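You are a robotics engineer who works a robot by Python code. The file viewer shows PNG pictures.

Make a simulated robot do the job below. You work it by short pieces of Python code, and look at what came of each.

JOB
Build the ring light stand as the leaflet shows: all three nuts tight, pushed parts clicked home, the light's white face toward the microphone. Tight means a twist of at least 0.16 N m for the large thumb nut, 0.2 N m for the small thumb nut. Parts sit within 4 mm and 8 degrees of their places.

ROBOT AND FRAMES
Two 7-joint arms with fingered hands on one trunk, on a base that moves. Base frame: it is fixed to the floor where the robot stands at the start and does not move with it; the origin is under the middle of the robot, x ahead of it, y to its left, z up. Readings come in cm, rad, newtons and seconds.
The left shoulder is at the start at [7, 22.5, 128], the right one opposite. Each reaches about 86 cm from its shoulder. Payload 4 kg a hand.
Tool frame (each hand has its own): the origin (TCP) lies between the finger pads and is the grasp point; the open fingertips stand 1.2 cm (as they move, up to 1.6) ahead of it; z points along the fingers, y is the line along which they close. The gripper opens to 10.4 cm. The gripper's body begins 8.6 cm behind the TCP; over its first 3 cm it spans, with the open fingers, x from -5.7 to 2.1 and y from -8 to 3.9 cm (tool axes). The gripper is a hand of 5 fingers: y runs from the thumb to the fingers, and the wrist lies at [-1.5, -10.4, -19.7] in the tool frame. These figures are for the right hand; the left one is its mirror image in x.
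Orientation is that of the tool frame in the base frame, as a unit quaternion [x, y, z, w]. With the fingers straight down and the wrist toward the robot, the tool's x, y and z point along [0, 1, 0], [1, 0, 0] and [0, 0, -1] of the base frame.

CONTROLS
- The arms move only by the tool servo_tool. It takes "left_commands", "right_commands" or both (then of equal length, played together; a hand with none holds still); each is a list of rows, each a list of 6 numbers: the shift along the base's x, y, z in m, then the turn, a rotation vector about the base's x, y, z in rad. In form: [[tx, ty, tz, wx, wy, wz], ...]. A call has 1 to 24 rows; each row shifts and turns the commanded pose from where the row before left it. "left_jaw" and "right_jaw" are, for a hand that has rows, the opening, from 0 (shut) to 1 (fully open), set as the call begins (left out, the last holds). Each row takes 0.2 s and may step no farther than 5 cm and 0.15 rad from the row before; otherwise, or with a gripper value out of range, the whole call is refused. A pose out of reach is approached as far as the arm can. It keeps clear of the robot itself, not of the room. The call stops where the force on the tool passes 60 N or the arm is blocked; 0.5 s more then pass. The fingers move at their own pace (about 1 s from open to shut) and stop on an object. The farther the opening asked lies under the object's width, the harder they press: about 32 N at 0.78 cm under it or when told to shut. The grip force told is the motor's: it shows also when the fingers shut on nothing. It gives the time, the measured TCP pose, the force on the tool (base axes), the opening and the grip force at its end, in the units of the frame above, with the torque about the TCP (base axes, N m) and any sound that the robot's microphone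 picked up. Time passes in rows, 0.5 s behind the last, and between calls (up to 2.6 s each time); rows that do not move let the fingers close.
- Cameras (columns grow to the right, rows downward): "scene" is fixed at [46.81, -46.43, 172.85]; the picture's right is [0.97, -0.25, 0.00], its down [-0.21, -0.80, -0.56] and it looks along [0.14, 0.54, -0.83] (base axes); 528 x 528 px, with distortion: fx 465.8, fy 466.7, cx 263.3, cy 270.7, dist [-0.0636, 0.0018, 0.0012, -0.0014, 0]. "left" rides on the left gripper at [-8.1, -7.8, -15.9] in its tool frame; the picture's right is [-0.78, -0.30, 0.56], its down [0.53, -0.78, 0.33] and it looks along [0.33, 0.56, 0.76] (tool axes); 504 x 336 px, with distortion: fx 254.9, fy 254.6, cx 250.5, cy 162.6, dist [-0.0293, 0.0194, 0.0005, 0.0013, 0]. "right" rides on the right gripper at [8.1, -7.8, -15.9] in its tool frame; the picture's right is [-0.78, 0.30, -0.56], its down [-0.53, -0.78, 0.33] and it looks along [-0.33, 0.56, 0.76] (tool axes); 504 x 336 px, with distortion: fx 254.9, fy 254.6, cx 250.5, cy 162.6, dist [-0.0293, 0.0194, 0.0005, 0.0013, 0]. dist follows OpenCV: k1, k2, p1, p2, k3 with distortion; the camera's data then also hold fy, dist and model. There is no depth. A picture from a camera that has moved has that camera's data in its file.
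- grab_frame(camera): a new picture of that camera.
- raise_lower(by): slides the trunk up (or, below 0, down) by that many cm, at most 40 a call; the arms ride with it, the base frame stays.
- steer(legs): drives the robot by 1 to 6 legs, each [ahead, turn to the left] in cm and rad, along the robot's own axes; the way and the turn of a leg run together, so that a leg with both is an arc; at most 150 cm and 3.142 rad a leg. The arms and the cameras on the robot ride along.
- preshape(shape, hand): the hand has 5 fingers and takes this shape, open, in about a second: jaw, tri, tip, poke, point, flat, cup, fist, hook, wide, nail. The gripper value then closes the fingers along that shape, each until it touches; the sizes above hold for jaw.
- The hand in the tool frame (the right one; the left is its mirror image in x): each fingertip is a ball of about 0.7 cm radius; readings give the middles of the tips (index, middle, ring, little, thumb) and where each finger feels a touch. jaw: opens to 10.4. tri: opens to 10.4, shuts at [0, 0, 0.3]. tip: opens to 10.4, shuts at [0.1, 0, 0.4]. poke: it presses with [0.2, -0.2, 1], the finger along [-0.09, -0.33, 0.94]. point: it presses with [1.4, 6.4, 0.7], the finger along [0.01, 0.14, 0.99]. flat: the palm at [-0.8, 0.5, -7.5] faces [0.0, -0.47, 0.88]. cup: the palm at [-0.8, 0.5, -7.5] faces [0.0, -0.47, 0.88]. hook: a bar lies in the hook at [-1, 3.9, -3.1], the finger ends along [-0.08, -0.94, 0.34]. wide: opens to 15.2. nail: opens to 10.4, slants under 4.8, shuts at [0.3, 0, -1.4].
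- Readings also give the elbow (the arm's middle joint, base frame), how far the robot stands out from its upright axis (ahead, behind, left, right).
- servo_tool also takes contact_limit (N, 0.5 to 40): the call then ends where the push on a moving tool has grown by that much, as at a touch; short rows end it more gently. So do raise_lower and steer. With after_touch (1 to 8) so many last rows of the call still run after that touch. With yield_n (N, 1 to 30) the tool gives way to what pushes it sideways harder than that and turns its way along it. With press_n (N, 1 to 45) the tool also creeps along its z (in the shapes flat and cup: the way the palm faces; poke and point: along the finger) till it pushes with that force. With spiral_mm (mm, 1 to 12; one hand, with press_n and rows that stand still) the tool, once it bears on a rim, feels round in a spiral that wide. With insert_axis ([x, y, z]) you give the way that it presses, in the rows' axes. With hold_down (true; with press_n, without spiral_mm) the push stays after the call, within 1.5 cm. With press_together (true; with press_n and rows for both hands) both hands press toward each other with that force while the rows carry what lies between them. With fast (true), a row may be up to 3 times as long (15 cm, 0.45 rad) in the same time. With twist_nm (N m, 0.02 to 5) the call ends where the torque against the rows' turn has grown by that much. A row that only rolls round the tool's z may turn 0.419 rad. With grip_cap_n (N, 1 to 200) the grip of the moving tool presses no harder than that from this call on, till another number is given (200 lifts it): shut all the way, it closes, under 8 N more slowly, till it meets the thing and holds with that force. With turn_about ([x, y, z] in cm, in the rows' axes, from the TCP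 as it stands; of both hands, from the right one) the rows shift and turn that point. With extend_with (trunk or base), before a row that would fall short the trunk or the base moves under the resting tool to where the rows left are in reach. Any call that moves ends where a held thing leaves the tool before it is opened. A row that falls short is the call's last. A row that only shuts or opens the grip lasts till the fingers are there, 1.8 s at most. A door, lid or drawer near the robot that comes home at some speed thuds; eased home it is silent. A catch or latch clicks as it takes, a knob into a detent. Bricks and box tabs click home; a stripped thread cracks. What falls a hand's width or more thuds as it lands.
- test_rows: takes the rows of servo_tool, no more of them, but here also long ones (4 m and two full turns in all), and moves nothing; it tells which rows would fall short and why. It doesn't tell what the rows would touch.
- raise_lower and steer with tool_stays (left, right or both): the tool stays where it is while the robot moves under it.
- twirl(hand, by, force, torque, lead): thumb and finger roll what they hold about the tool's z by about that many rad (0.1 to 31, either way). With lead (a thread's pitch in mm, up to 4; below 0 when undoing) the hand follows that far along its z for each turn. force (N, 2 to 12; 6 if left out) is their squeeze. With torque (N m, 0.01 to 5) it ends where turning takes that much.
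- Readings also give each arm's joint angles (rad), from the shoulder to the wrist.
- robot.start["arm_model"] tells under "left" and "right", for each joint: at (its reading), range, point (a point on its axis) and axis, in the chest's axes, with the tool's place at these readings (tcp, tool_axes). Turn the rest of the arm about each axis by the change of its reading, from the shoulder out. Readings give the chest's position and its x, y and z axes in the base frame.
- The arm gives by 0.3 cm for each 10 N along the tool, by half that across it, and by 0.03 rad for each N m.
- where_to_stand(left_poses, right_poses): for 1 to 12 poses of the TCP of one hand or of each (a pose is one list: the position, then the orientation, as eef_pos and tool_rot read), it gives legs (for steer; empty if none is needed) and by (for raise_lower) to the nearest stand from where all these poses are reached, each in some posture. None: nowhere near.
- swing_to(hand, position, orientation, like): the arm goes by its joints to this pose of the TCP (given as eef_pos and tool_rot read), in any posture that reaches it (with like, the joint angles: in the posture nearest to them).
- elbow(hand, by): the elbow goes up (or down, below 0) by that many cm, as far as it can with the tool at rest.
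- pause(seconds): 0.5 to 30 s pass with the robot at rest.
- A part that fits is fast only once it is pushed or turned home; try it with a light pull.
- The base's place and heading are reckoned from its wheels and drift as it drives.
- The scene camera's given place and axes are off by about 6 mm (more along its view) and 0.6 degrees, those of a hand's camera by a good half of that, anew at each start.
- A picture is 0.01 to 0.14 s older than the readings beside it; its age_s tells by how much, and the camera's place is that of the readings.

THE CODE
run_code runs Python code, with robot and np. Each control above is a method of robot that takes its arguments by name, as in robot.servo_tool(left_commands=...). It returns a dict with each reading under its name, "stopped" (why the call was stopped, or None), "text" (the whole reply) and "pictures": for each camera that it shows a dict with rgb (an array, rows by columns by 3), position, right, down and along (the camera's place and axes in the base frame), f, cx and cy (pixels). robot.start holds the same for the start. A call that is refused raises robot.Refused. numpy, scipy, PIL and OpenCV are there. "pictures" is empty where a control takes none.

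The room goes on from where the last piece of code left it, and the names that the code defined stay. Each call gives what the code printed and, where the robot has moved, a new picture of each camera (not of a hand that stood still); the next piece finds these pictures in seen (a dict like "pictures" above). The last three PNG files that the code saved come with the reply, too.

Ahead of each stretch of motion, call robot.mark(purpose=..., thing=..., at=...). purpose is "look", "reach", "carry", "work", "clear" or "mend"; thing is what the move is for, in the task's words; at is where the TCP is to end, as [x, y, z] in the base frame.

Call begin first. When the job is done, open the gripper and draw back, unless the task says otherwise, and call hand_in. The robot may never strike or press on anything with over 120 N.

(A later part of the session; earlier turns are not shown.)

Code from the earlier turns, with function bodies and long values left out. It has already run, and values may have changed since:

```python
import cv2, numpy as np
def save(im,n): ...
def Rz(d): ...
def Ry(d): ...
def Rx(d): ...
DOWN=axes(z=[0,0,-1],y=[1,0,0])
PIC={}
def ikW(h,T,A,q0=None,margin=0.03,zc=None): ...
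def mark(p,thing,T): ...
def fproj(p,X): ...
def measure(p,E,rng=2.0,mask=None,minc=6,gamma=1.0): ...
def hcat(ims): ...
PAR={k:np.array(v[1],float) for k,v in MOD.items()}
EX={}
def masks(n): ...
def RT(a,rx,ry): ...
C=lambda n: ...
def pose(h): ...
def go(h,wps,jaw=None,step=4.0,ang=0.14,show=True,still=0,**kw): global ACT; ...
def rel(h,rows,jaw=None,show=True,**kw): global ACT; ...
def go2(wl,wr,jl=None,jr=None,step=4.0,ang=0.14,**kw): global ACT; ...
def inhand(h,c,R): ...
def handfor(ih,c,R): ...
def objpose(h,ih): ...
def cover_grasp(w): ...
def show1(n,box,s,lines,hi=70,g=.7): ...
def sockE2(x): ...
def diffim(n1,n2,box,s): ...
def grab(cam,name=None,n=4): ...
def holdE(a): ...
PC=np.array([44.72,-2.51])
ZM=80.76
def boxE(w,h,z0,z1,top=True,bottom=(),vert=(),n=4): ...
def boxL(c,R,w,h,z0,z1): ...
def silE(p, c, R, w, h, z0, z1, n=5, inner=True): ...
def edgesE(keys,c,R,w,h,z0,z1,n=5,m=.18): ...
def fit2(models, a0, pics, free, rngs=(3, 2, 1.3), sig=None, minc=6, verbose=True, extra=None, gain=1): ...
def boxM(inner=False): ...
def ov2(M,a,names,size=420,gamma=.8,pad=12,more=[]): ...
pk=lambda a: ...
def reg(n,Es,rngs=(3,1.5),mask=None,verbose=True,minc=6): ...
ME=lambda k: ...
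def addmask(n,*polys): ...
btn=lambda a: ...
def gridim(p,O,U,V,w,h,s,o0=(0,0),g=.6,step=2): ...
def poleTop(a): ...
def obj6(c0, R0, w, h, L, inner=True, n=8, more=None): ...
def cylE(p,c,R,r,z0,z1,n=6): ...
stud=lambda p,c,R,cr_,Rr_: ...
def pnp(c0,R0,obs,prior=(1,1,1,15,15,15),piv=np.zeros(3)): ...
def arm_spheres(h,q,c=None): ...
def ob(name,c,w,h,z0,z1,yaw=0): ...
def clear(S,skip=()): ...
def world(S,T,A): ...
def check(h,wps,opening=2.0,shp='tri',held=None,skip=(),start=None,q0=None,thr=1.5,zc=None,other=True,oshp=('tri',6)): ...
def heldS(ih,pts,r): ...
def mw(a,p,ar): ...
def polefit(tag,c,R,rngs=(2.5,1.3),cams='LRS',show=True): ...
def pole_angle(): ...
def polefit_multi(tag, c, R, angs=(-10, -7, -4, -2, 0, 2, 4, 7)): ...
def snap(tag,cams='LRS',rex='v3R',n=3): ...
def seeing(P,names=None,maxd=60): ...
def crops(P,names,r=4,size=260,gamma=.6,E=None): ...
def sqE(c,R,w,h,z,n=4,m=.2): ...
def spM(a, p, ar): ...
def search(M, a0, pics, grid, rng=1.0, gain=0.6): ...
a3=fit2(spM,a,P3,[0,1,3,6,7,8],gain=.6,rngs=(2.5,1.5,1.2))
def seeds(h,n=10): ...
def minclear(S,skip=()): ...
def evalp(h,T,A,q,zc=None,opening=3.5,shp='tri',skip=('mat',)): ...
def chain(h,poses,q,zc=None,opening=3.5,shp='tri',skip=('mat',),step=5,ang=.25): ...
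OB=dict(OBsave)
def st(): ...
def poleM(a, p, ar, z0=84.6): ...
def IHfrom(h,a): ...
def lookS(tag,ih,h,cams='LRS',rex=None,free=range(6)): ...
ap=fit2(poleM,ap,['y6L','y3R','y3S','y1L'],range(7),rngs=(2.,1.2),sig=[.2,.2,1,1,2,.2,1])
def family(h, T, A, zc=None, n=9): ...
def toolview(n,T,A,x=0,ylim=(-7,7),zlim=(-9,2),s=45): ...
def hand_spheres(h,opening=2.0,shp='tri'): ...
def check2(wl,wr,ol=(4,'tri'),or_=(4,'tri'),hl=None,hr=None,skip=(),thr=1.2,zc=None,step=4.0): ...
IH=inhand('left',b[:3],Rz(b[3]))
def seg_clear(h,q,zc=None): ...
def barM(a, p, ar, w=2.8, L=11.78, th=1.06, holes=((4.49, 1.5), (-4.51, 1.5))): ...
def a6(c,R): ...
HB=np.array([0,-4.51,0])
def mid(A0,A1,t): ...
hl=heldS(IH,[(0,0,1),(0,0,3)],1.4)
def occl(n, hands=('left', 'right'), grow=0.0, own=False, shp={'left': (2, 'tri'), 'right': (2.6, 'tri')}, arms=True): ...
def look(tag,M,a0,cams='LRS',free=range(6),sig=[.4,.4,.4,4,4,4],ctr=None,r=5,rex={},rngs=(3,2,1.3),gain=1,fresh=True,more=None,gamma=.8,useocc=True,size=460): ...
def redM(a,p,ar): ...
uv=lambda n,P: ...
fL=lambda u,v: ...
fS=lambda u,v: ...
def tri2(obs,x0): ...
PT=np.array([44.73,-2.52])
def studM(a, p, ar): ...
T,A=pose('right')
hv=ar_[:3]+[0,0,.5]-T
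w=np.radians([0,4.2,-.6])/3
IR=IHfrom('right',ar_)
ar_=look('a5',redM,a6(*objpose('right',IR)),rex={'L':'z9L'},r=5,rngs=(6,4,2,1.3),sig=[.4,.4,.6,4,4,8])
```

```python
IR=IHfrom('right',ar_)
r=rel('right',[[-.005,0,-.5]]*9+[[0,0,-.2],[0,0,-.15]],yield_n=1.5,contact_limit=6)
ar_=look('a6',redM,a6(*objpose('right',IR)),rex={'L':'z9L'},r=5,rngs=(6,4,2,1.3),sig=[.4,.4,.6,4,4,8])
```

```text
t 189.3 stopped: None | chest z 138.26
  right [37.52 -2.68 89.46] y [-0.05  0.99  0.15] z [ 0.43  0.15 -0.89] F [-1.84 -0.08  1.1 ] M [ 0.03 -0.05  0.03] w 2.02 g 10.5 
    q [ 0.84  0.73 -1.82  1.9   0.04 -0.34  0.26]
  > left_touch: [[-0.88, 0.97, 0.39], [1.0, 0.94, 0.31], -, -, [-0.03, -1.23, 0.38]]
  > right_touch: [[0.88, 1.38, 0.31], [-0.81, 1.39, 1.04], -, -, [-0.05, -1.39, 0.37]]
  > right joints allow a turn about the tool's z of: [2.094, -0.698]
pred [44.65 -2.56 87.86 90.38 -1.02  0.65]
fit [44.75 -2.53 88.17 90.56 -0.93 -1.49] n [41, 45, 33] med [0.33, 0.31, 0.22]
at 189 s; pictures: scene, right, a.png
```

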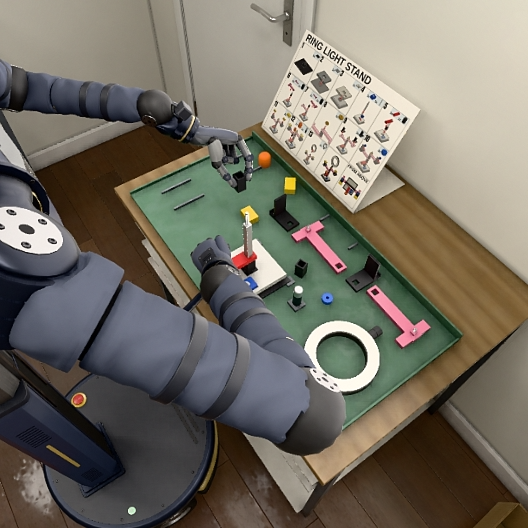

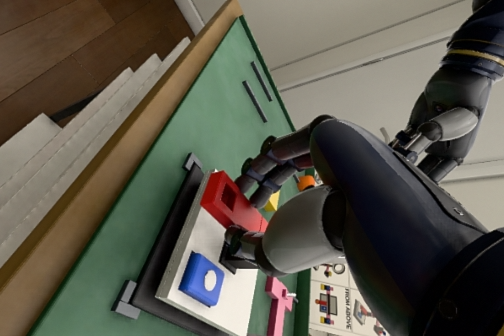

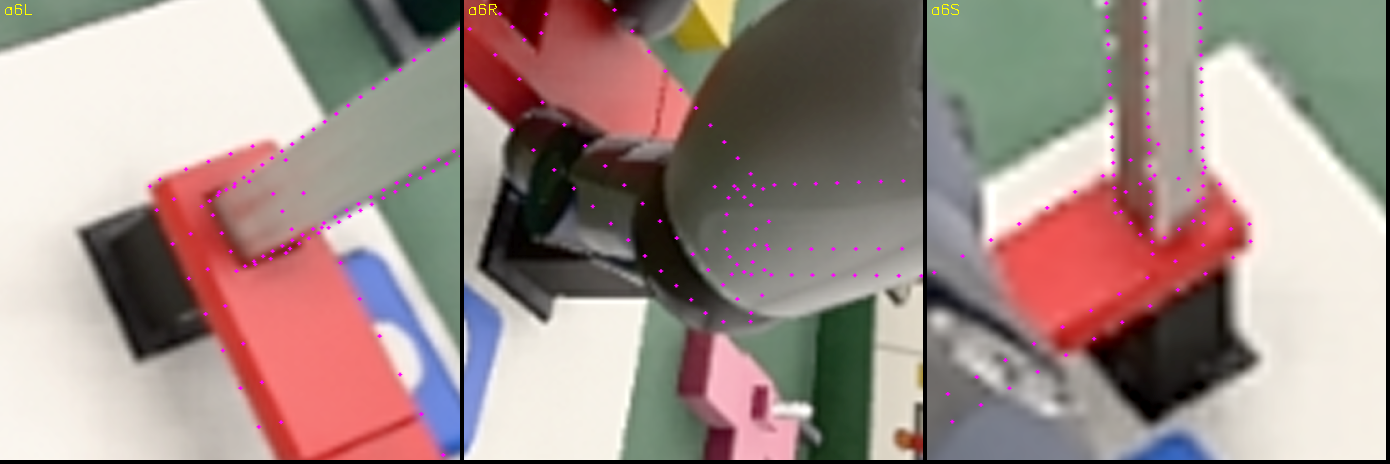

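```python
ob('redarm',(44.73-4.5,-2.52),11.8,2.8,87.9,89.25,.5);POLEZ=89.6
A3=Rz(a3[3])@Rx(40)@DOWN;G3=np.array([a3[0],a3[1],83.3])-A3@[-0.02,-0.12,0.35]
T0,A0=pose('right')
wr=[(T0,A0),(T0-A0[:,2]*3,A0,1.6),([39,-13,96],mid(A0,A3,.45)),(G3-A3[:,2]*4.5+[-2,-1,3.5],A3),(G3-A3[:,2]*4.5,A3)]
q=check('right',wr,4.5,thr=2)
q=check('right',[(G3,A3)],3.7,start=wr[-1],q0=q,thr=2)
AW=Rz(.7)@Rx(40)@DOWN
check('right',[(G3+[0,0,5],A3),([47,-14.5,100],AW)],2.1,start=(G3,A3),q0=q,thr=2,skip=('sp3',))
```

```text
right n 23 ik err 0.00 q [ 1.24  0.43 -2.45  1.01  0.91  0.49  1.56] margin 0.12 j 3 other arm 11.3 elbow [ 35.67 -35.18 127.01]
    mic 2.0 at 21 [-0.0, -3.2, -0.4]
    redarm 0.6 at 0 [0.9, 2.8, 0.4]
right n 3 ik err 0.00 q [ 1.14  0.36 -2.41  0.91  0.93  0.48  1.52] margin 0.13 j 3 other arm 20.7 elbow [ 35.13 -32.82 123.75]
    mat 1.2 at 2 [-0.9, 2.4, 0.4]
    cover 1.4 at 2 [-0.0, -2.6, 0.3]
    sp3 0.6 at 2 [-0.0, -2.6, 0.3]
    mic 1.3 at 2 [0.2, -4.0, -5.0]
    baseplate 1.7 at 2 [-0.0, -2.6, 0.3]
    hx1 1.4 at 2 [-0.0, -2.6, 0.3]
    hy1 1.4 at 2 [-0.0, -2.6, 0.3]
right n 11 ik err 0.00 q [ 0.67  1.09 -1.31  1.98  0.49 -0.38  1.53] margin 0.17 j 3 other arm 17.3 elbow [ 18.25 -50.86 125.17]
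at 189 s; pictures: none, as the robot has not moved
```

```python
mark('clear','red arm',wr[1][0])
r=go('right',wr[:2],jaw=.42,show=False)
mark('reach','spacer',wr[-1][0])
r=go('right',wr[2:])
snap('b1',rex=None,n=3);reg('b1R',st(),rngs=(3,1.5,1.2));EX['b1L']=EX['z9L']
a3=fit2(spM,np.r_[a3[:6],2.1,3.95,1.42],['b1R'],[0,1,3],gain=.6,rngs=(2.5,1.5,1.2))
def redM(a,p,ar):
    f=lambda a:np.r_[a[:3]-RT(*a[3:6])@HB,a[3:6]]
    return barM(f(a),p,f(ar),th=1.17)
ar_=fit2(redM,ar_-[0,0,.1,0,0,0],['b1L','b1S'],range(6),rngs=(4,2,1.3),sig=[.4,.4,.6,4,4,8])
save(hcat([crops(a3[:3]+[0,0,2],['b1R'],r=5,size=400,E=lambda p:spM(a3,p,a3)),crops(ar_[:3]+[-3,0,0],['b1L','b1S'],r=8,size=480,gamma=.8,E=lambda p:redM(ar_,p,ar_))]),'a.png')
```

```text
t 194.9 stopped: None | chest z 138.26
  right [ 56.36 -11.52  87.03] y [ 0.94  0.35 -0.  ] z [-0.23  0.6  -0.77] F [ 0.05  0.73 -0.3 ] M [-0.01  0.03 -0.03] w 4.34 g 0.1 
    q [ 1.2   0.47 -2.31  1.02  0.7   0.44  1.67]
  > left_touch: [[-0.96, 1.0, 0.44], [1.02, 1.01, 0.29], -, -, [-0.06, -1.18, 0.25]]
  > right joints allow a turn about the tool's z of: [0.698, -0.524]
reg b1R [-0.06  0.15  0.04 -0.09  0.11 -0.05] 90 0.11
fit [55.1  -8.77 80.76 21.52  0.    0.    2.1   3.95  1.42] n [56] med [0.19]
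fit [44.75 -2.19 88.69 94.01  3.65 -6.19] n [47, 26] med [0.18, 0.53]
at 195 s; pictures: scene, right, a.png
```

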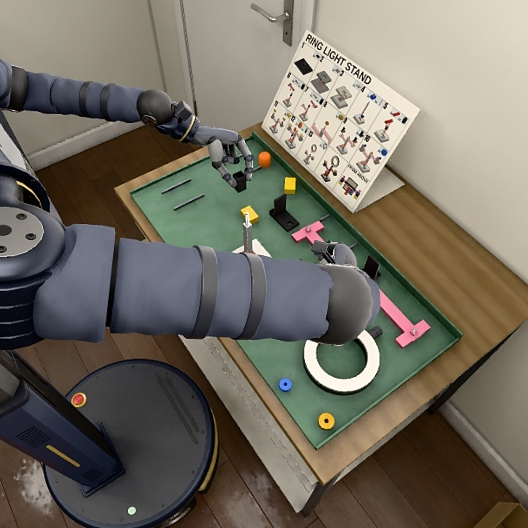

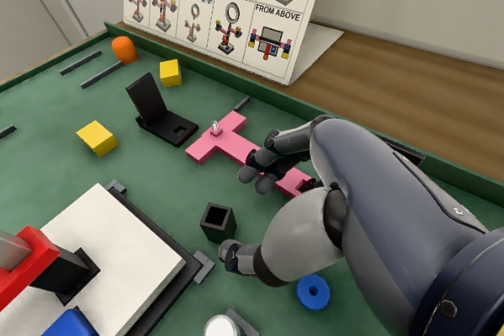

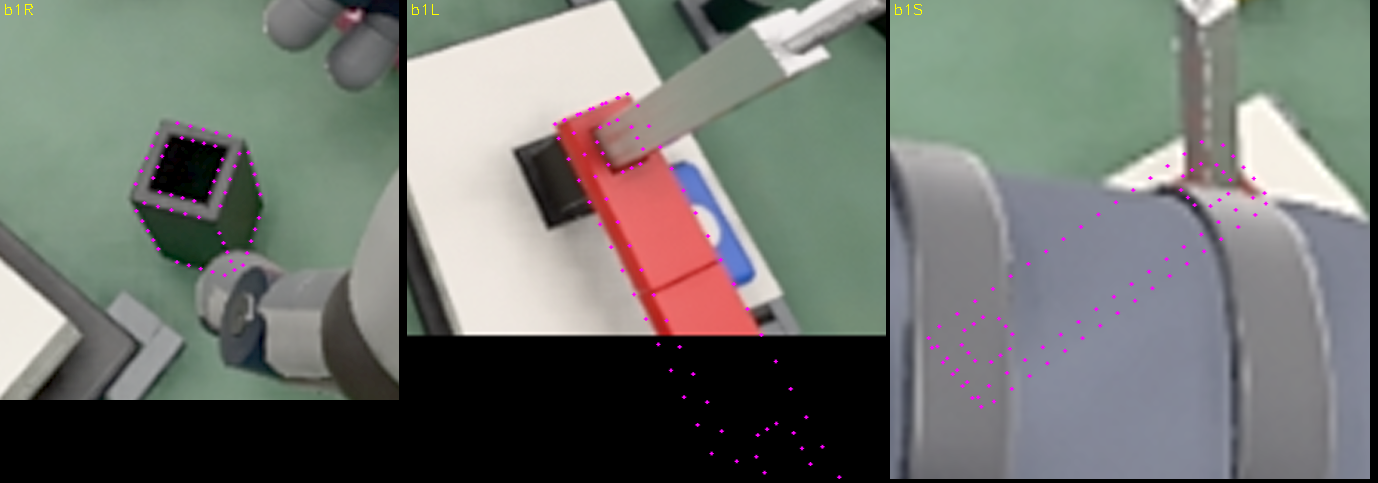

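```python
A3=Rz(a3[3])@Rx(40)@DOWN;G3=np.array([a3[0],a3[1],83.3])-A3@[-0.02,-0.1,0.35]
mark('reach','spacer',G3)
r=go('right',[(G3,A3,1.6)],jaw=0.36,show=False)
r=rel('right',[[0,0,0]],jaw=0.0,grip_cap_n=10)
grab('right','b2R',3)
b3=fit2(spM,a3,['b2R'],[0,1,3],gain=.6,rngs=(2.5,1.5,1.2));IR=inhand('right',b3[:3],Rz(b3[3]));print(IR)
OB.pop('sp3',None);OB.pop('sp2',None)
# in-hand pose of the left spacer, from its own camera
cS,RS=objpose('left',IH);aL=fit2(spM,np.r_[a6(cS,RS),2.1,3.95,1.42],['b1L'],[0,1,3,4,5],gain=.6,rngs=(3,2,1.2),sig=[.3,.3,3,2,2]);print(a6(cS,RS));IH=IHfrom('left',aL)
Tp,Ap=handfor(IH,[*PT,103.6],Rz(.7))
wl=[(pose('left')[0]+[0,-1,4],Ap),(Tp+[1.5,3,.8],Ap),(Tp,Ap)]
wr=[(G3+[0,0,5],A3),([47.5,-14.5,100],AW)]
hr=heldS(IR,[(0,0,1),(0,0,3)],1.4)
check2(wl,wr,(2,'tri'),(2,'tri'),hl,hr,skip=('mat',),step=3)
save(hcat([crops(b3[:3]+[0,0,2],['b2R'],r=5,size=400,E=lambda p:spM(b3,p,b3)),crops(aL[:3]+[0,0,2],['b1L'],r=5,size=400,E=lambda p:spM(aL,p,aL))]),'a.png')
```

```text
t 197.1 stopped: None | chest z 138.29
  right [55.27 -8.95 83.54] y [0.93 0.37 0.  ] z [-0.23  0.6  -0.76] F [-0.39  0.67 -0.1 ] M [0.01 0.04 0.  ] w 1.73 g 9.7 
    q [ 1.08  0.4  -2.23  0.89  0.63  0.45  1.67]
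  > left_mean force: [-0.01, -0.12, 0.13]
  > left_touch: [[-0.92, 1.02, 0.39], [1.01, 0.95, 0.35], -, -, [-0.06, -1.17, 0.27]]
  > right_mean force: [0.11, 0.16, 0.07]
  > right_touch: [[0.88, 0.75, 0.4], [-0.83, 0.67, 0.44], -, -, [0.0, -1.39, 0.25]]
  > right joints allow a turn about the tool's z of: [0.698, -0.349]
fit [55.09 -8.69 80.76 19.88  0.    0.    2.1   3.95  1.42] n [39] med [0.31]
(array([-1.56, -0.08,  2.32]), array([[-0.02,  0.76,  0.64],
       [ 1.  ,  0.03,  0.  ],
       [-0.02,  0.64, -0.76]]))
fit [50.19  8.57 97.28 -0.71 -1.05 -1.12  2.1   3.95  1.42] n [42] med [0.29]
[50.05  8.52 97.28  0.02  0.18  0.18]
n 7 between (np.float64(9.9), 6)
  left err 0.00 q [ 0.4   0.49 -0.91  2.15  0.29 -1.14  1.41] elbow [ 20.  37. 111.]
  right err 0.00 q [ 0.85  1.09 -1.52  1.96  0.35 -0.34  1.74] elbow [ 20. -51. 127.]
     ('left', 'stud') (0.4, 6, [1.1, -0.1, 1.4])
at 197 s; pictures: scene, right, a.png
```

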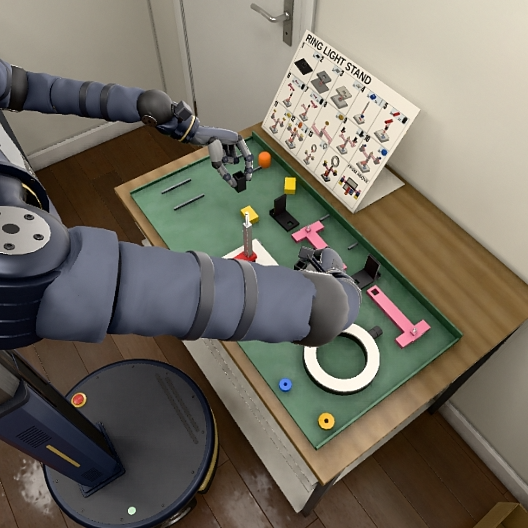

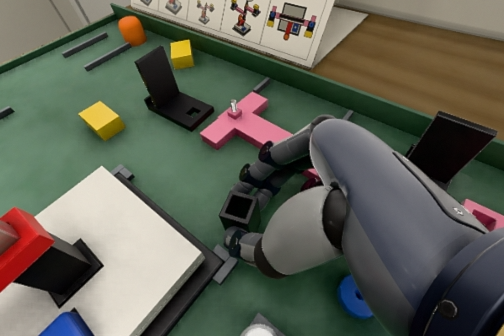

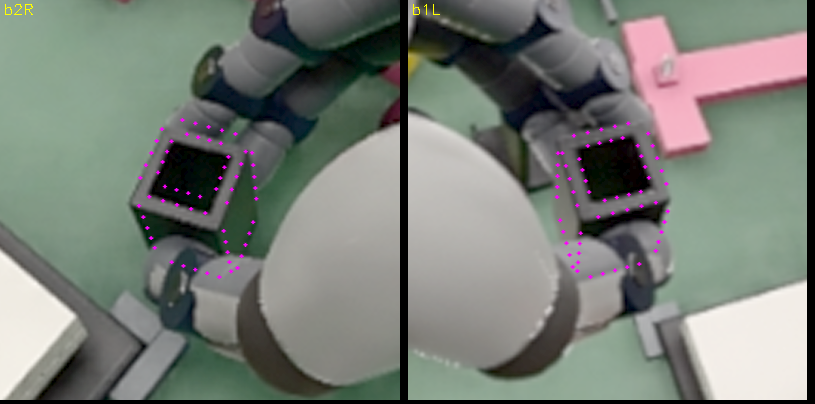

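```python
mark('carry','spacer',Tp)
r=go2(wl,wr,step=3)
STATIC=['whiteF','pinkA','pinkB','yel2','yel1','ring']
def spM6(a,p,ar):return spM(np.r_[a[:6],2.1,3.97,1.44],p,np.r_[ar[:6],2.1,3.97,1.44])
asp=look('b3',spM6,a6(*objpose('left',IH)),gain=.6,ctr=[*PT,103],r=5,gamma=.6,useocc=False)
apn=fit2(poleM,ap,['b3R','b3S'],[0,1,2,3],rngs=(2.,1.2),sig=[.1,.1,.5,.5]);print(apn[0]+15.6*np.radians(apn[3]),apn[1]-15.6*np.radians(apn[2]))
```

```text
t 199.8 stopped: None | chest z 138.28
  left [ 44.8   -2.55 106.44] y [ 1.    0.03 -0.02] z [ 0.01 -0.63 -0.78] F [0.2  0.56 0.3 ] M [-0.01  0.    0.  ] w 1.71 g 9.9 
    q [ 0.41  0.49 -0.9   2.15  0.3  -1.13  1.41]
  right [ 47.47 -14.55 100.  ] y [ 1.    0.01 -0.  ] z [-0.01  0.64 -0.77] F [-0.03  0.22  0.3 ] M [ 0.01 -0.03 -0.01] w 1.6 g 10.0 
    q [ 0.78  1.09 -1.43  1.97  0.43 -0.37  1.63]
  > left_touch: [[-0.86, 0.9, 0.32], [0.89, 0.94, 0.32], -, -, [0.02, -1.26, 0.32]]
  > right_touch: [[0.96, 0.91, 0.42], [-0.91, 0.78, 0.4], -, -, [0.07, -1.36, 0.33]]
  > left joints allow a turn about the tool's z of: [5.934, -1.047]
  > right joints allow a turn about the tool's z of: [2.443, -6.283]
pred [ 44.8   -2.52 103.61   0.71  -0.1   -0.04]
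fit [ 44.76  -2.68 103.69  -0.17  -1.01   0.85] n [43, 45, 57] med [0.25, 0.38, 0.38]
fit [ 44.66  -2.5    0.18   0.39   2.61   1.37  99.59 102.8 ] n [84, 90] med [0.22, 0.23]
44.76202259446022 -2.549254585223383
at 200 s; pictures: scene, right, left, a.png
```

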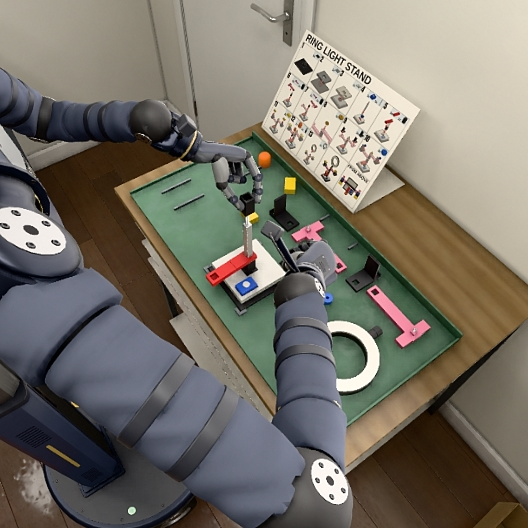

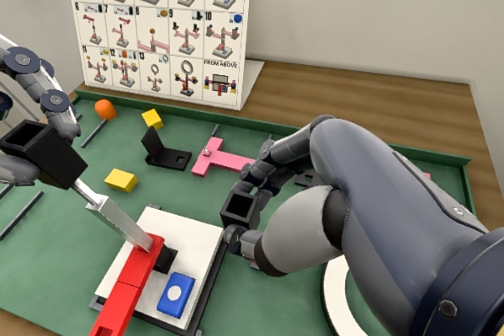

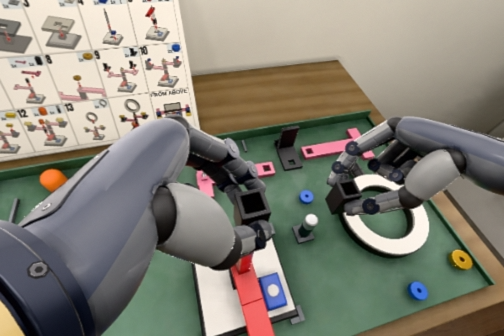

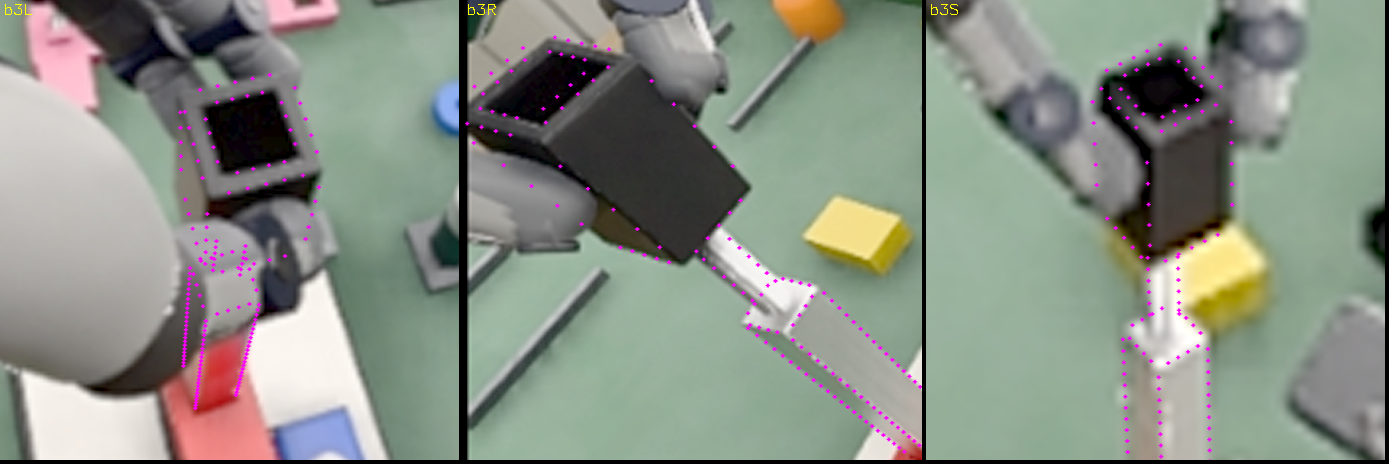

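```python
a0=a6(*objpose('left',IH))
asp=look('b3',spM6,a0,gain=.6,ctr=[*PT,104.5],r=4,gamma=.6,useocc=False,fresh=False,rngs=(7,5,3,2,1.3),sig=[.5,.5,.5,4,4,4]);print(EX['b3L'],EX['b3R'])
```

```text
pred [ 44.8   -2.52 103.61   0.71  -0.1   -0.04]
fit [ 44.76  -2.69 103.69  -0.25  -1.07   0.86] n [42, 45, 57] med [0.25, 0.37, 0.39]
[ 0.09 -0.01  0.01 -0.07 -0.09  0.01] [-0.12  0.07  0.02 -0.19 -0.08 -0.11]
at 200 s; pictures: a.png
```

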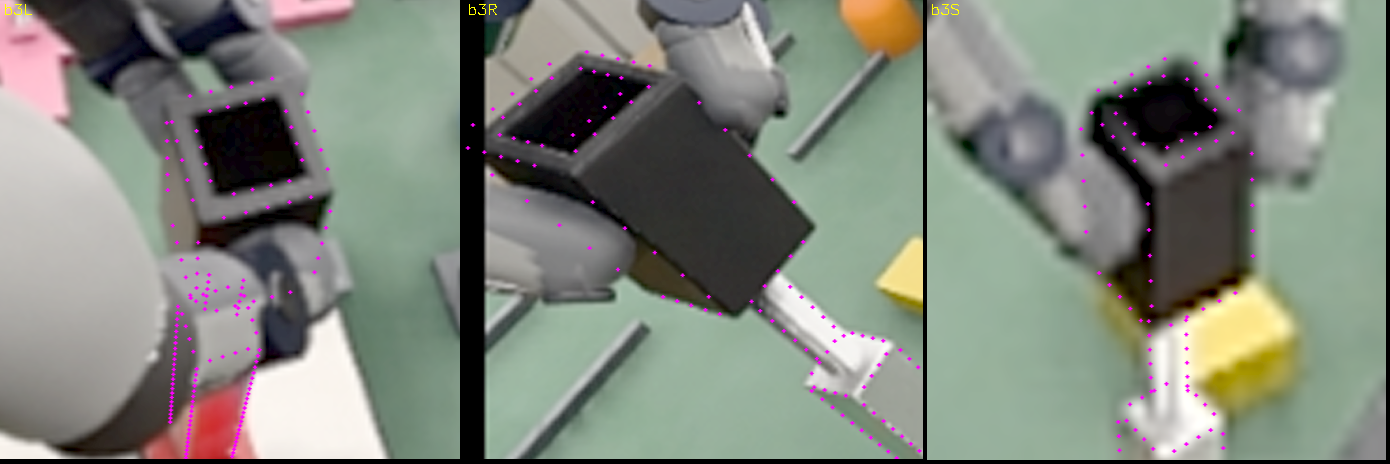

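```python
def score(M,a,pics,gain=1,mk={}):
    sc=0
    for n in pics:
        p=C(n)
        if gain!=1:p['rgb']=255*(PIC[n].get('f32',PIC[n]['rgb'])/255.)**gain
        E=M(a,p,a);q,nn,ok=measure(p,E,1.5,mk.get(n,masks(n)),8);e=((fproj(p,E[:,:3])-q)*nn).sum(1)
        sc+=np.exp(-.5*(e[ok]/.5)**2).sum()
    return sc
def multi(M,a0,pics,spread,n=14,gain=1,free=range(6),sig=[.5,.5,.5,5,5,5],rngs=(4,2.5,1.3),mk=None,piv=(0,0,0)):
    out=[];rg=np.random.default_rng(1);piv=np.array(piv,float)
    for i in range(n):
        a=np.array(a0,float)
        if i:
            d=rg.normal(size=6)*np.array(spread);a[:6]+=d;a[:3]+=RT(*a0[3:6])@piv-RT(*a[3:6])@piv
        a=fit2(M,a,pics,free,rngs=rngs,sig=sig,gain=gain,verbose=False,extra=mk);out.append((score(M,a,pics,gain,mk or{}),a))
    out.sort(key=lambda o:-o[0])
    for s,a in out[:4]:print(round(s,1),a[:6])
    return out[0][1]
asp=multi(spM6,a0,['b3L','b3R','b3S'],[.1,.12,.12,1.5,3,2],gain=.6,piv=(0,0,3))
save(crops([*PT,104.5],['b3L','b3R','b3S'],r=4,size=460,gamma=.6,E=lambda p:[poleM(ap,p,ap),spM6(asp,p,asp)]),'a.png')
```

```text
110.9 [ 44.81  -2.45 103.51   1.07   2.89   1.37]
109.7 [ 44.81  -2.45 103.51   0.49   2.9    1.36]
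97.4 [ 44.76  -2.7  103.69  -0.08  -1.22   0.86]
97.4 [ 44.76  -2.7  103.69  -0.06  -1.21   0.86]
at 200 s; pictures: a.png
```

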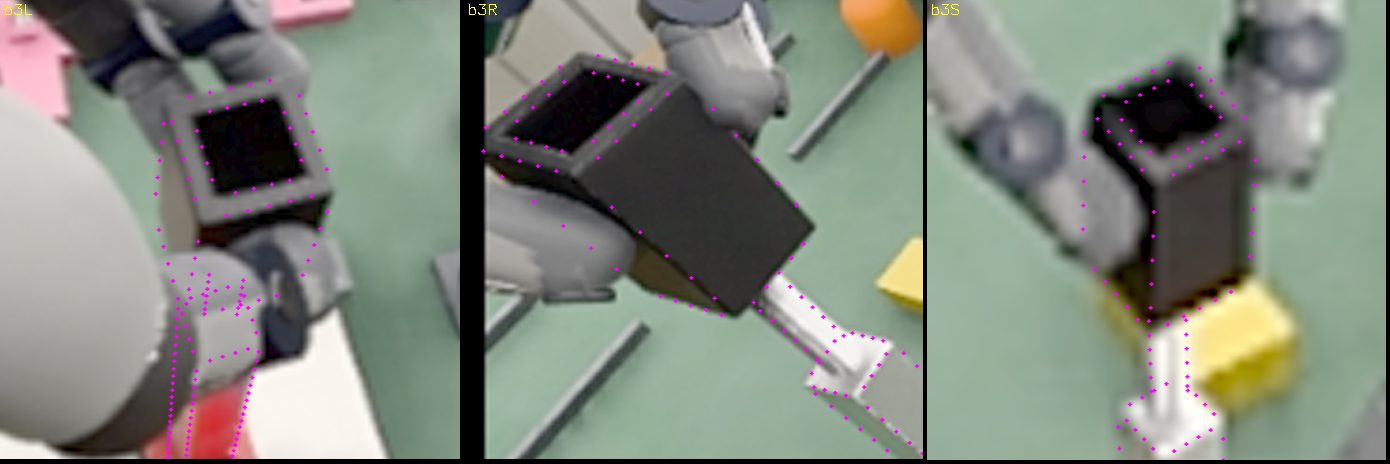

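```python
IH=IHfrom('left',asp);PT=np.array([44.75,-2.52])
T1,A1=handfor(IH,[*PT,100.0],Rz(.7))
mark('carry','spacer',handfor(IH,[*PC,89.3],Rz(.7))[0])
r=go('left',[(T1+[0,0,2.9],A1),(T1,A1,1.2)])
snap('b4',rex='b3R',n=3);reg('b4L',st(),rngs=(2.5,1.2))
def lookm(tag,M,a0,cams='LRS',spread=[.1,.1,.1,1.5,2,2],gain=1,piv=(0,0,0),ctr=None,r=4,gamma=.7,n=8,useocc=False,more=None,size=460,**k):
    pics=[tag+c for c in cams];mk={n_:occl(n_) for n_ in pics} if useocc else None
    print('pred',np.array(a0)[:6]);a=multi(M,a0,pics,spread,n=n,gain=gain,piv=piv,mk=mk,**k)
    save(crops(a[:3] if ctr is None else ctr,pics,r=r,size=size,gamma=gamma,E=lambda p:[M(a,p,a)]+([poleM(ap,p,ap,z0=min(POLEZ,97))] if more is None else more(p))),'a.png');return a
asp=lookm('b4',spM6,a6(*objpose('left',IH)),gain=.6,piv=(0,0,3),ctr=[*PT,101])
```

```text
t 201.1 stopped: None | chest z 138.28
  left [ 44.66  -2.47 102.9 ] y [1.   0.03 0.  ] z [ 0.02 -0.67 -0.74] F [-0.08 -0.82  0.1 ] M [-0.04 -0.03  0.04] w 1.71 g 10.4 
    q [ 0.31  0.52 -0.9   2.08  0.24 -0.94  1.39]
  > left_touch: [[-0.87, 1.0, 0.4], [1.01, 0.96, 0.35], -, -, [0.06, -1.24, 0.25]]
  > right_touch: [[0.83, 0.91, 0.37], [-0.81, 0.81, 0.43], -, -, [0.01, -1.36, 0.22]]
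  > left joints allow a turn about the tool's z of: [5.76, -1.92]
reg b4L [ 0.01  0.04  0.01  0.07 -0.02 -0.15] 121 0.13
pred [44.74 -2.51 99.97  0.66  0.01 -0.03]
105.3 [44.52 -2.47 99.9   0.13 -0.09  0.34]
105.2 [44.52 -2.48 99.9  -0.02 -0.16  0.34]
104.3 [44.51 -2.48 99.9  -0.16 -0.15  0.32]
104.3 [44.51 -2.48 99.9  -0.23 -0.15  0.31]
at 201 s; pictures: scene, left, a.png
```

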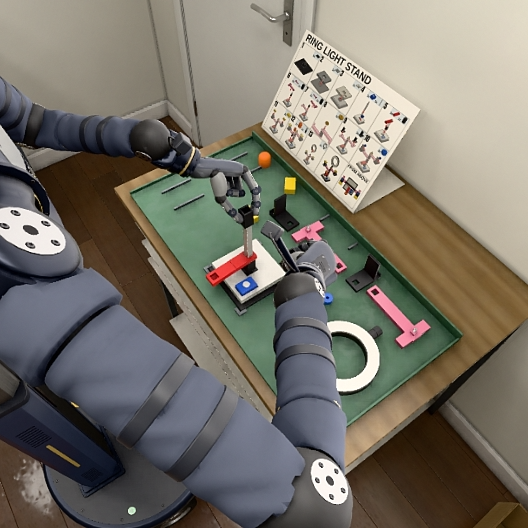

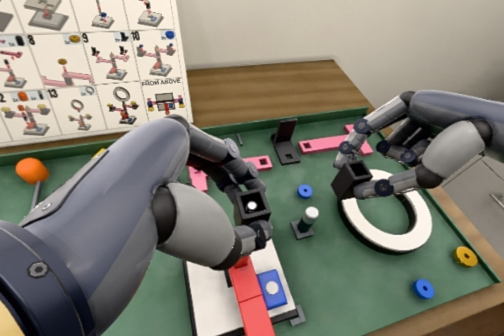

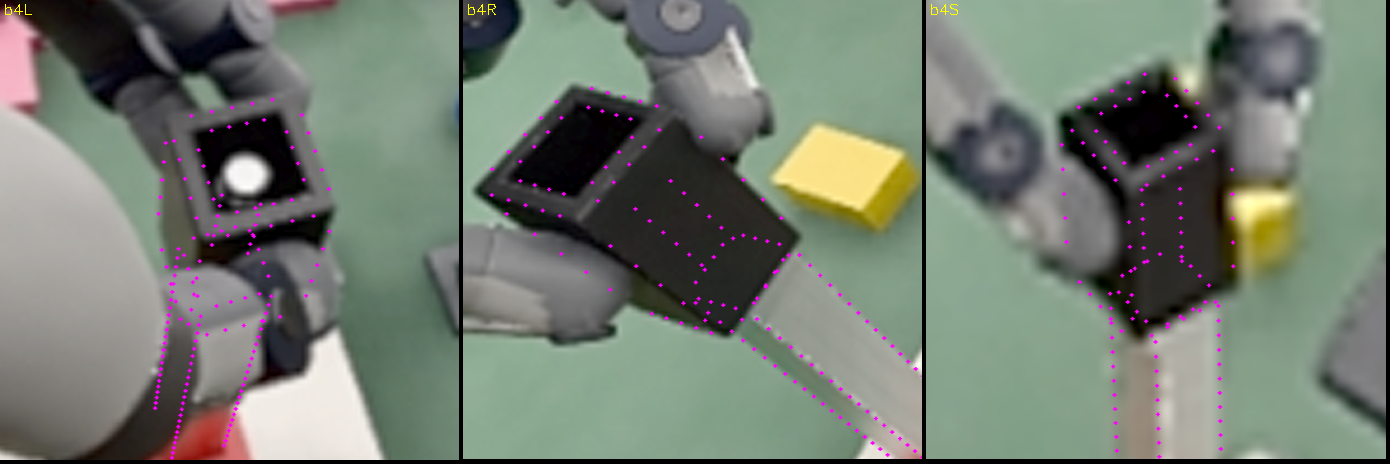

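```python
IH=IHfrom('left',asp)
r=rel('left',[[.15,-.03,0],[.08,-.02,-.05]]+[[0,0,-.2]]*6,contact_limit=2)
snap('b5',rex='b3R',n=3);reg('b5L',st(),rngs=(2.5,1.2),verbose=False)
asp=lookm('b5',spM6,a6(*objpose('left',IH)),gain=.6,piv=(0,0,3),ctr=[*PT,100.5])
```

```text
t 203.0 stopped: None | chest z 138.28
  left [ 44.89  -2.51 101.67] y [1.   0.02 0.  ] z [ 0.02 -0.67 -0.75] F [-0.17  0.7   0.2 ] M [ 0.04 -0.03  0.02] w 1.61 g 9.5 
    q [ 0.3   0.51 -0.91  2.05  0.23 -0.91  1.39]
  > left_touch: [[-0.87, 1.01, 0.39], [0.74, 1.04, 0.38], -, -, [-0.07, -1.21, 0.31]]
  > right_touch: [[0.97, 0.86, 0.39], [-0.83, 0.78, 0.41], -, -, [0.03, -1.43, 0.33]]
  > left joints allow a turn about the tool's z of: [5.76, -1.396]
pred [44.75 -2.52 98.67  0.1  -0.03  0.32]
106.4 [44.71 -2.47 98.76 -0.27  1.1   0.47]
106.3 [44.71 -2.48 98.76 -0.46  1.04  0.44]
106.3 [44.71 -2.48 98.76 -0.48  1.04  0.43]
106.2 [44.71 -2.48 98.76 -0.41  1.07  0.45]
at 203 s; pictures: scene, left, a.png
```

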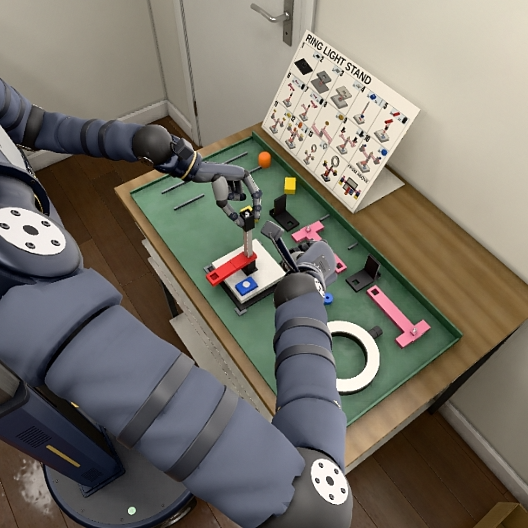

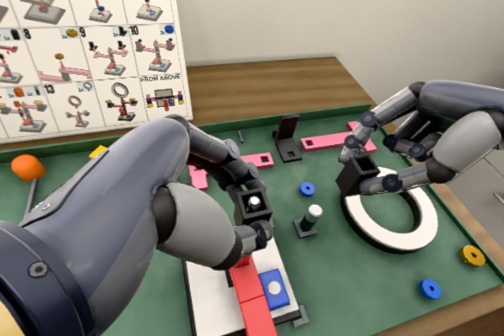

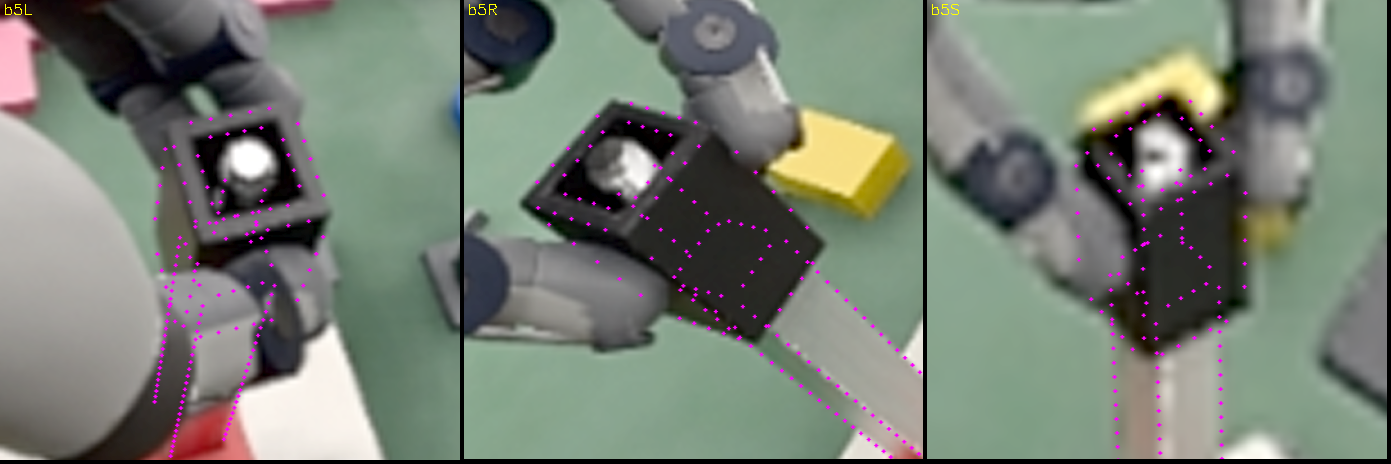

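```python
IH=IHfrom('left',asp)
r=rel('left',[[0,0,-1.0]]+[[0,0,-1.8]]*4+[[0,0,-.7]],show=False)
if not r['stopped']: r=rel('left',[[0,0,-0.2]]*6,contact_limit=4.0)
snap('b6',rex='b3R',n=3);reg('b6L',st(),rngs=(2.5,1.2),verbose=False)
asp=lookm('b6',spM6,a6(*objpose('left',IH)),gain=.6,piv=(0,0,3),ctr=[*PT,90.5],r=5,n=3)
ar_=multi(redM,[44.73,-2.52,88.03,90.5,0,-1],['b6R','b6S','b6L'],[.1,.1,.1,1,1,2],n=4)
```

```text
t 206.5 stopped: stopped in row 6 (left hand): the force on the tool changed by as much as was asked; the commanded pose now lies on the row's line, as far along as the tool got | chest z 138.17
  left [44.84 -2.64 92.25] y [1.   0.02 0.01] z [ 0.02 -0.67 -0.74] F [-0.57 -0.11  1.5 ] M [0.   0.01 0.05] w 1.62 g 10.3 
    q [ 0.21  0.46 -0.93  1.78  0.13 -0.62  1.37]
  > left_touch: [[-0.89, 1.03, 0.47], [0.77, 0.97, 0.34], -, -, [-0.05, -1.18, 0.3]]
  > right_touch: [[0.91, 0.81, 0.42], [-0.79, 0.71, 0.46], -, -, [0.03, -1.34, 0.35]]
  > left joints allow a turn about the tool's z of: [5.585, -1.571]
  > stopped in row 6 (left hand): the force on the tool changed by as much as was asked; the commanded pose now lies on the row's line, as far along as the tool got
pred [44.67 -2.61 89.34 -0.39  0.91  0.16]
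71.2 [44.82 -2.7  89.41 -2.7  -2.93 -2.3 ]
70.6 [44.83 -2.64 89.35 -1.6  -2.03 -1.88]
68.4 [44.84 -2.66 89.35 -2.39 -2.1  -2.21]
98.9 [44.7  -2.48 87.86 93.14  0.16  1.57]
97.7 [44.69 -2.42 87.75 93.69 -0.19  2.42]
97.4 [44.67 -2.41 87.69 93.87 -0.34  2.89]
97.1 [44.73 -2.53 87.9  92.21  0.72  0.53]
at 206 s; pictures: scene, left, a.png
```

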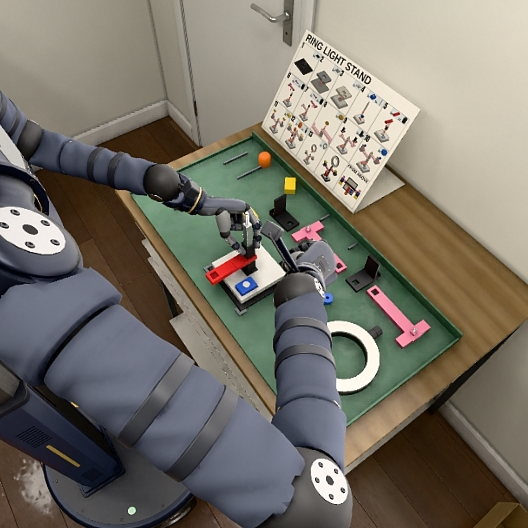

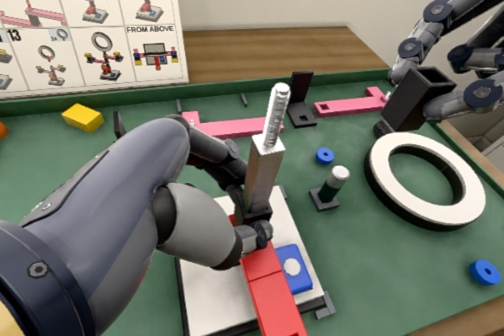

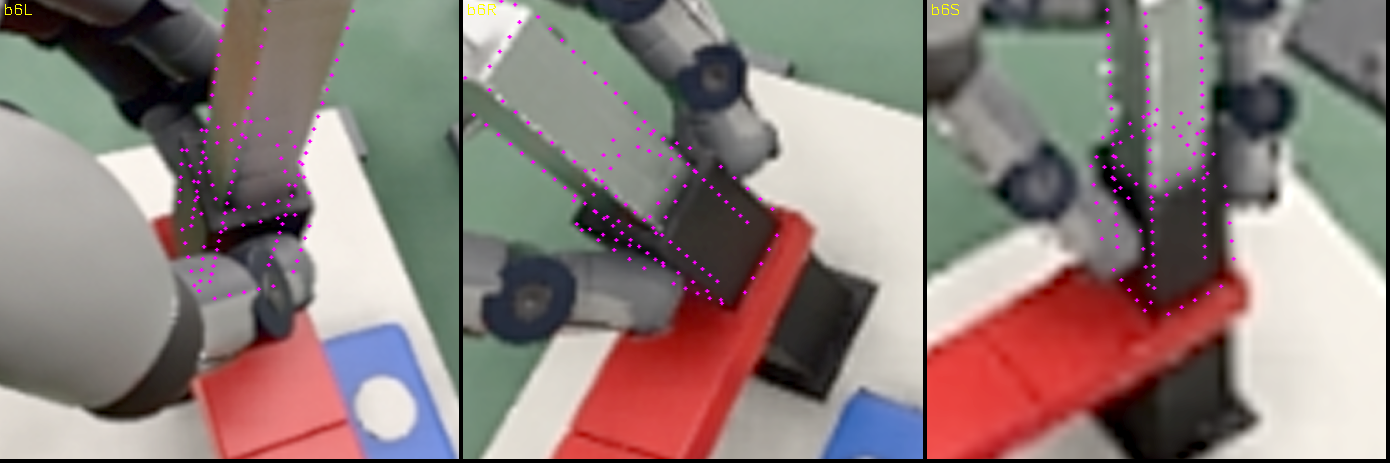

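```python
ob('spB',PC,2.1,2.1,89.2,93.2);POLEZ=93.6
pA=PAR['pinkA'];RA=Rz(pA[3]);hA=np.array([pA[0],pA[1],ZM])
def worst_elbow(h,T,A,q,zc=None,q3s=(-.3,-.6,-.9,-1.2,-1.5,-1.8,-2.1)):
    out=[]
    for q3 in q3s:
        q0=np.array(q,float).copy();q0[2]=q3
        for it in range(6):
            q0,e=ikW(h,T,A,q0,zc=zc);d=q3-q0[2];qq=q0.copy();q0[2]+=d*1.5
        if e<.1:out.append((float(round(qq[2],1)),float(seg_clear(h,qq,zc)[0])))
    return out,qq
for s in(5.0,6.0,7.0):
  for zc in(138.2,141):
    A=RA@DOWN;G=hA+RA@[0,s,0];G[2]=82.15
    o,qq=worst_elbow('left',G,A,[.5,.1,-.9,.8,0,-1,1],zc);print(s,zc,o,qq)
print(minclear(world(hand_spheres('left',3.7,'tri'),G,A),('mat',)))
```

```text
5.0 138.2 [] [ 0.9  -0.37 -1.58  0.16  0.49 -0.55  1.13]
5.0 141 [] [ 0.87 -0.37 -1.69  0.13  0.53 -0.49  1.2 ]
6.0 138.2 [] [ 0.91 -0.37 -1.67  0.13  0.6  -0.53  1.11]
6.0 141 [] [ 0.89 -0.37 -2.1   0.13  0.93 -0.47  1.22]
7.0 138.2 [] [ 0.94 -0.37 -2.12  0.13  1.05 -0.5   1.13]
7.0 141 [] [ 0.89 -0.35 -2.09  0.13  0.93 -0.46  1.2 ]
(3.6, 'backwall')
at 206 s; pictures: none, as the robot has not moved
```

```python
for s in(5.0,6.5,8.0):
  for zc in(124,128,131,134):
    A=RA@DOWN;G=hA+RA@[0,s,0];G[2]=82.15
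    o,qq=worst_elbow('left',G,A,[.6,0,-1.0,1.1,0,-1,1],zc);print(s,zc,o,qq)
for zc in(128,138):
    A=RA@DOWN;G=hA+RA@[0,7.8,0];G[2]=82.15
    o,qq=worst_elbow('right',G,A,[.6,0,-1.0,1.1,0,-1,1],zc);print('right',zc,o,qq)
```

```text
5.0 124 [(-0.4, 1.41), (-0.6, 2.41), (-0.9, 3.66), (-1.2, 4.62), (-1.5, 5.32), (-1.8, 5.86), (-2.1, 6.23)] [ 1.39 -0.1  -2.1   0.98  0.94 -0.86  1.52]
5.0 128 [(-0.4, 1.43), (-0.6, 2.27), (-0.9, 3.33), (-1.2, 4.25), (-1.5, 4.99), (-1.8, 5.58), (-2.1, 6.01)] [ 1.28 -0.14 -2.1   0.85  0.89 -0.81  1.5 ]
5.0 131 [(-0.4, 1.7), (-0.6, 2.31), (-0.9, 3.22), (-1.2, 4.04), (-1.5, 4.75), (-1.8, 5.33), (-2.1, 5.76)] [ 1.2  -0.18 -2.1   0.72  0.87 -0.75  1.47]
5.0 134 [(-0.4, 2.64), (-0.6, 2.89), (-0.9, 3.43), (-1.2, 4.0), (-1.5, 4.54), (-1.8, 5.0), (-2.1, 5.36)] [ 1.11 -0.25 -2.1   0.53  0.88 -0.68  1.39]
6.5 124 [(-0.3, 2.3), (-0.6, 3.54), (-0.9, 4.72), (-1.2, 5.58), (-1.5, 6.17), (-1.8, 6.56), (-2.1, 6.8)] [ 1.4  -0.06 -2.1   1.03  0.92 -0.86  1.54]
6.5 128 [(-0.3, 2.31), (-0.6, 3.41), (-0.9, 4.43), (-1.2, 5.24), (-1.5, 5.86), (-1.8, 6.31), (-2.1, 6.6)] [ 1.3  -0.1  -2.1   0.91  0.87 -0.81  1.52]
6.5 131 [(-0.3, 2.41), (-0.6, 3.34), (-0.9, 4.23), (-1.2, 4.99), (-1.5, 5.6), (-1.8, 6.06), (-2.1, 6.37)] [ 1.22 -0.13 -2.1   0.78  0.85 -0.75  1.49]
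6.5 134 [(-0.3, 2.93), (-0.6, 3.53), (-0.9, 4.18), (-1.2, 4.79), (-1.5, 5.32), (-1.8, 5.73), (-2.1, 6.03)] [ 1.13 -0.19 -2.1   0.62  0.85 -0.69  1.44]
8.0 124 [(-0.3, 3.37), (-0.6, 4.7), (-0.9, 5.78), (-1.2, 6.54), (-1.5, 7.02), (-1.8, 7.3), (-2.1, 7.43)] [ 1.41 -0.02 -2.1   1.08  0.9  -0.86  1.55]
8.0 128 [(-0.3, 3.44), (-0.6, 4.56), (-0.9, 5.53), (-1.2, 6.25), (-1.5, 6.75), (-1.8, 7.09), (-2.1, 7.27)] [ 1.31 -0.05 -2.1   0.95  0.85 -0.8   1.53]
8.0 131 [(-0.3, 3.52), (-0.6, 4.47), (-0.9, 5.32), (-1.2, 6.0), (-1.5, 6.51), (-1.8, 6.87), (-2.1, 7.08)] [ 1.23 -0.09 -2.1   0.84  0.82 -0.75  1.51]
8.0 134 [(-0.3, 3.78), (-0.6, 4.49), (-0.9, 5.18), (-1.2, 5.77), (-1.5, 6.24), (-1.8, 6.57), (-2.1, 6.79)] [ 1.14 -0.14 -2.1   0.69  0.82 -0.69  1.47]
right 128 [(-0.3, 6.21), (-0.6, 7.36), (-0.9, 8.16), (-1.2, 8.63), (-1.5, 8.89), (-1.8, 9.02), (-2.1, 9.06)] [ 1.34  0.19 -2.1   1.18  0.74 -0.81  1.62]
right 138 [(-0.3, 6.33), (-0.6, 7.03), (-0.9, 7.61), (-1.2, 8.05), (-1.5, 8.36), (-1.8, 8.55), (-2.1, 8.64)] [ 1.1   0.05 -2.1   0.77  0.68 -0.63  1.59]
at 206 s; pictures: none, as the robot has not moved
```

```python
APA=RA@Rx(-6)@Ry(-1)@DOWN;sA=6.5
GA=hA+RA@[0,sA,0];GA[2]=80.87+.9+.1;GA=GA-APA@[0,-.05,.38];print(GA)
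T0,A0=pose('left')
wl=[(T0,A0),(T0+[0,3,2.5],A0,2),([52,4,96.5],mid(A0,APA,.5)),([61,-2,96.5],APA),(GA+[0,0,13.5],APA)]
q=check('left',wl,4.3,thr=2,oshp=('tri',2))
q=check('left',[(GA,APA)],3.8,start=(GA+[0,0,3.5],APA),q0=q,zc=128.2,thr=3,oshp=('tri',2))
print(worst_elbow('left',GA,APA,q,128.2)[0],seg_clear('left',q,128.2))
for dz in(3,6,9):print(dz,worst_elbow('left',GA+[0,0,dz],APA,q,128.2+dz)[0])
```

```text
[63.75 -6.15 82.25]
left n 17 ik err 0.00 q [ 0.86  0.02 -1.11  1.08  0.26 -1.07  1.04] margin 0.42 j 2 other arm 6.6 elbow [ 32.79  21.15 117.19]
    pole 1.3 at 0 [0.0, -2.8, 0.3]
    redarm 1.8 at 0 [0.9, 2.7, 0.4]
    spB 0.9 at 0 [0.0, -2.8, 0.3]
left n 2 ik err 0.00 q [ 0.83 -0.01 -1.13  0.97  0.23 -0.97  1.05] margin 0.39 j 2 other arm 2.0 elbow [ 32.16  20.14 106.56]
    mat 0.3 at 1 [0.9, 2.4, 0.4]
    pole 1.8 at 1 arm
    stud 1.6 at 1 arm
[(-0.3, 3.78), (-0.6, 4.86), (-0.9, 5.76), (-1.2, 6.42), (-1.5, 6.86), (-1.8, 7.12), (-2.1, 7.25)] (np.float64(6.29), np.float64(0.81))
3 [(-0.3, 4.29), (-0.6, 5.27), (-0.9, 6.21), (-1.2, 6.96), (-1.5, 7.51), (-1.8, 7.88), (-2.1, 8.09)]
6 [(-0.3, 6.29), (-0.6, 7.0), (-0.9, 7.83), (-1.2, 8.55), (-1.5, 9.07), (-1.8, 9.39), (-2.1, 9.55)]
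9 [(-0.3, 8.87), (-0.6, 9.39), (-0.9, 10.09), (-1.2, 10.72), (-1.5, 11.16), (-1.8, 11.37), (-2.1, 11.4)]
at 206 s; pictures: none, as the robot has not moved
```

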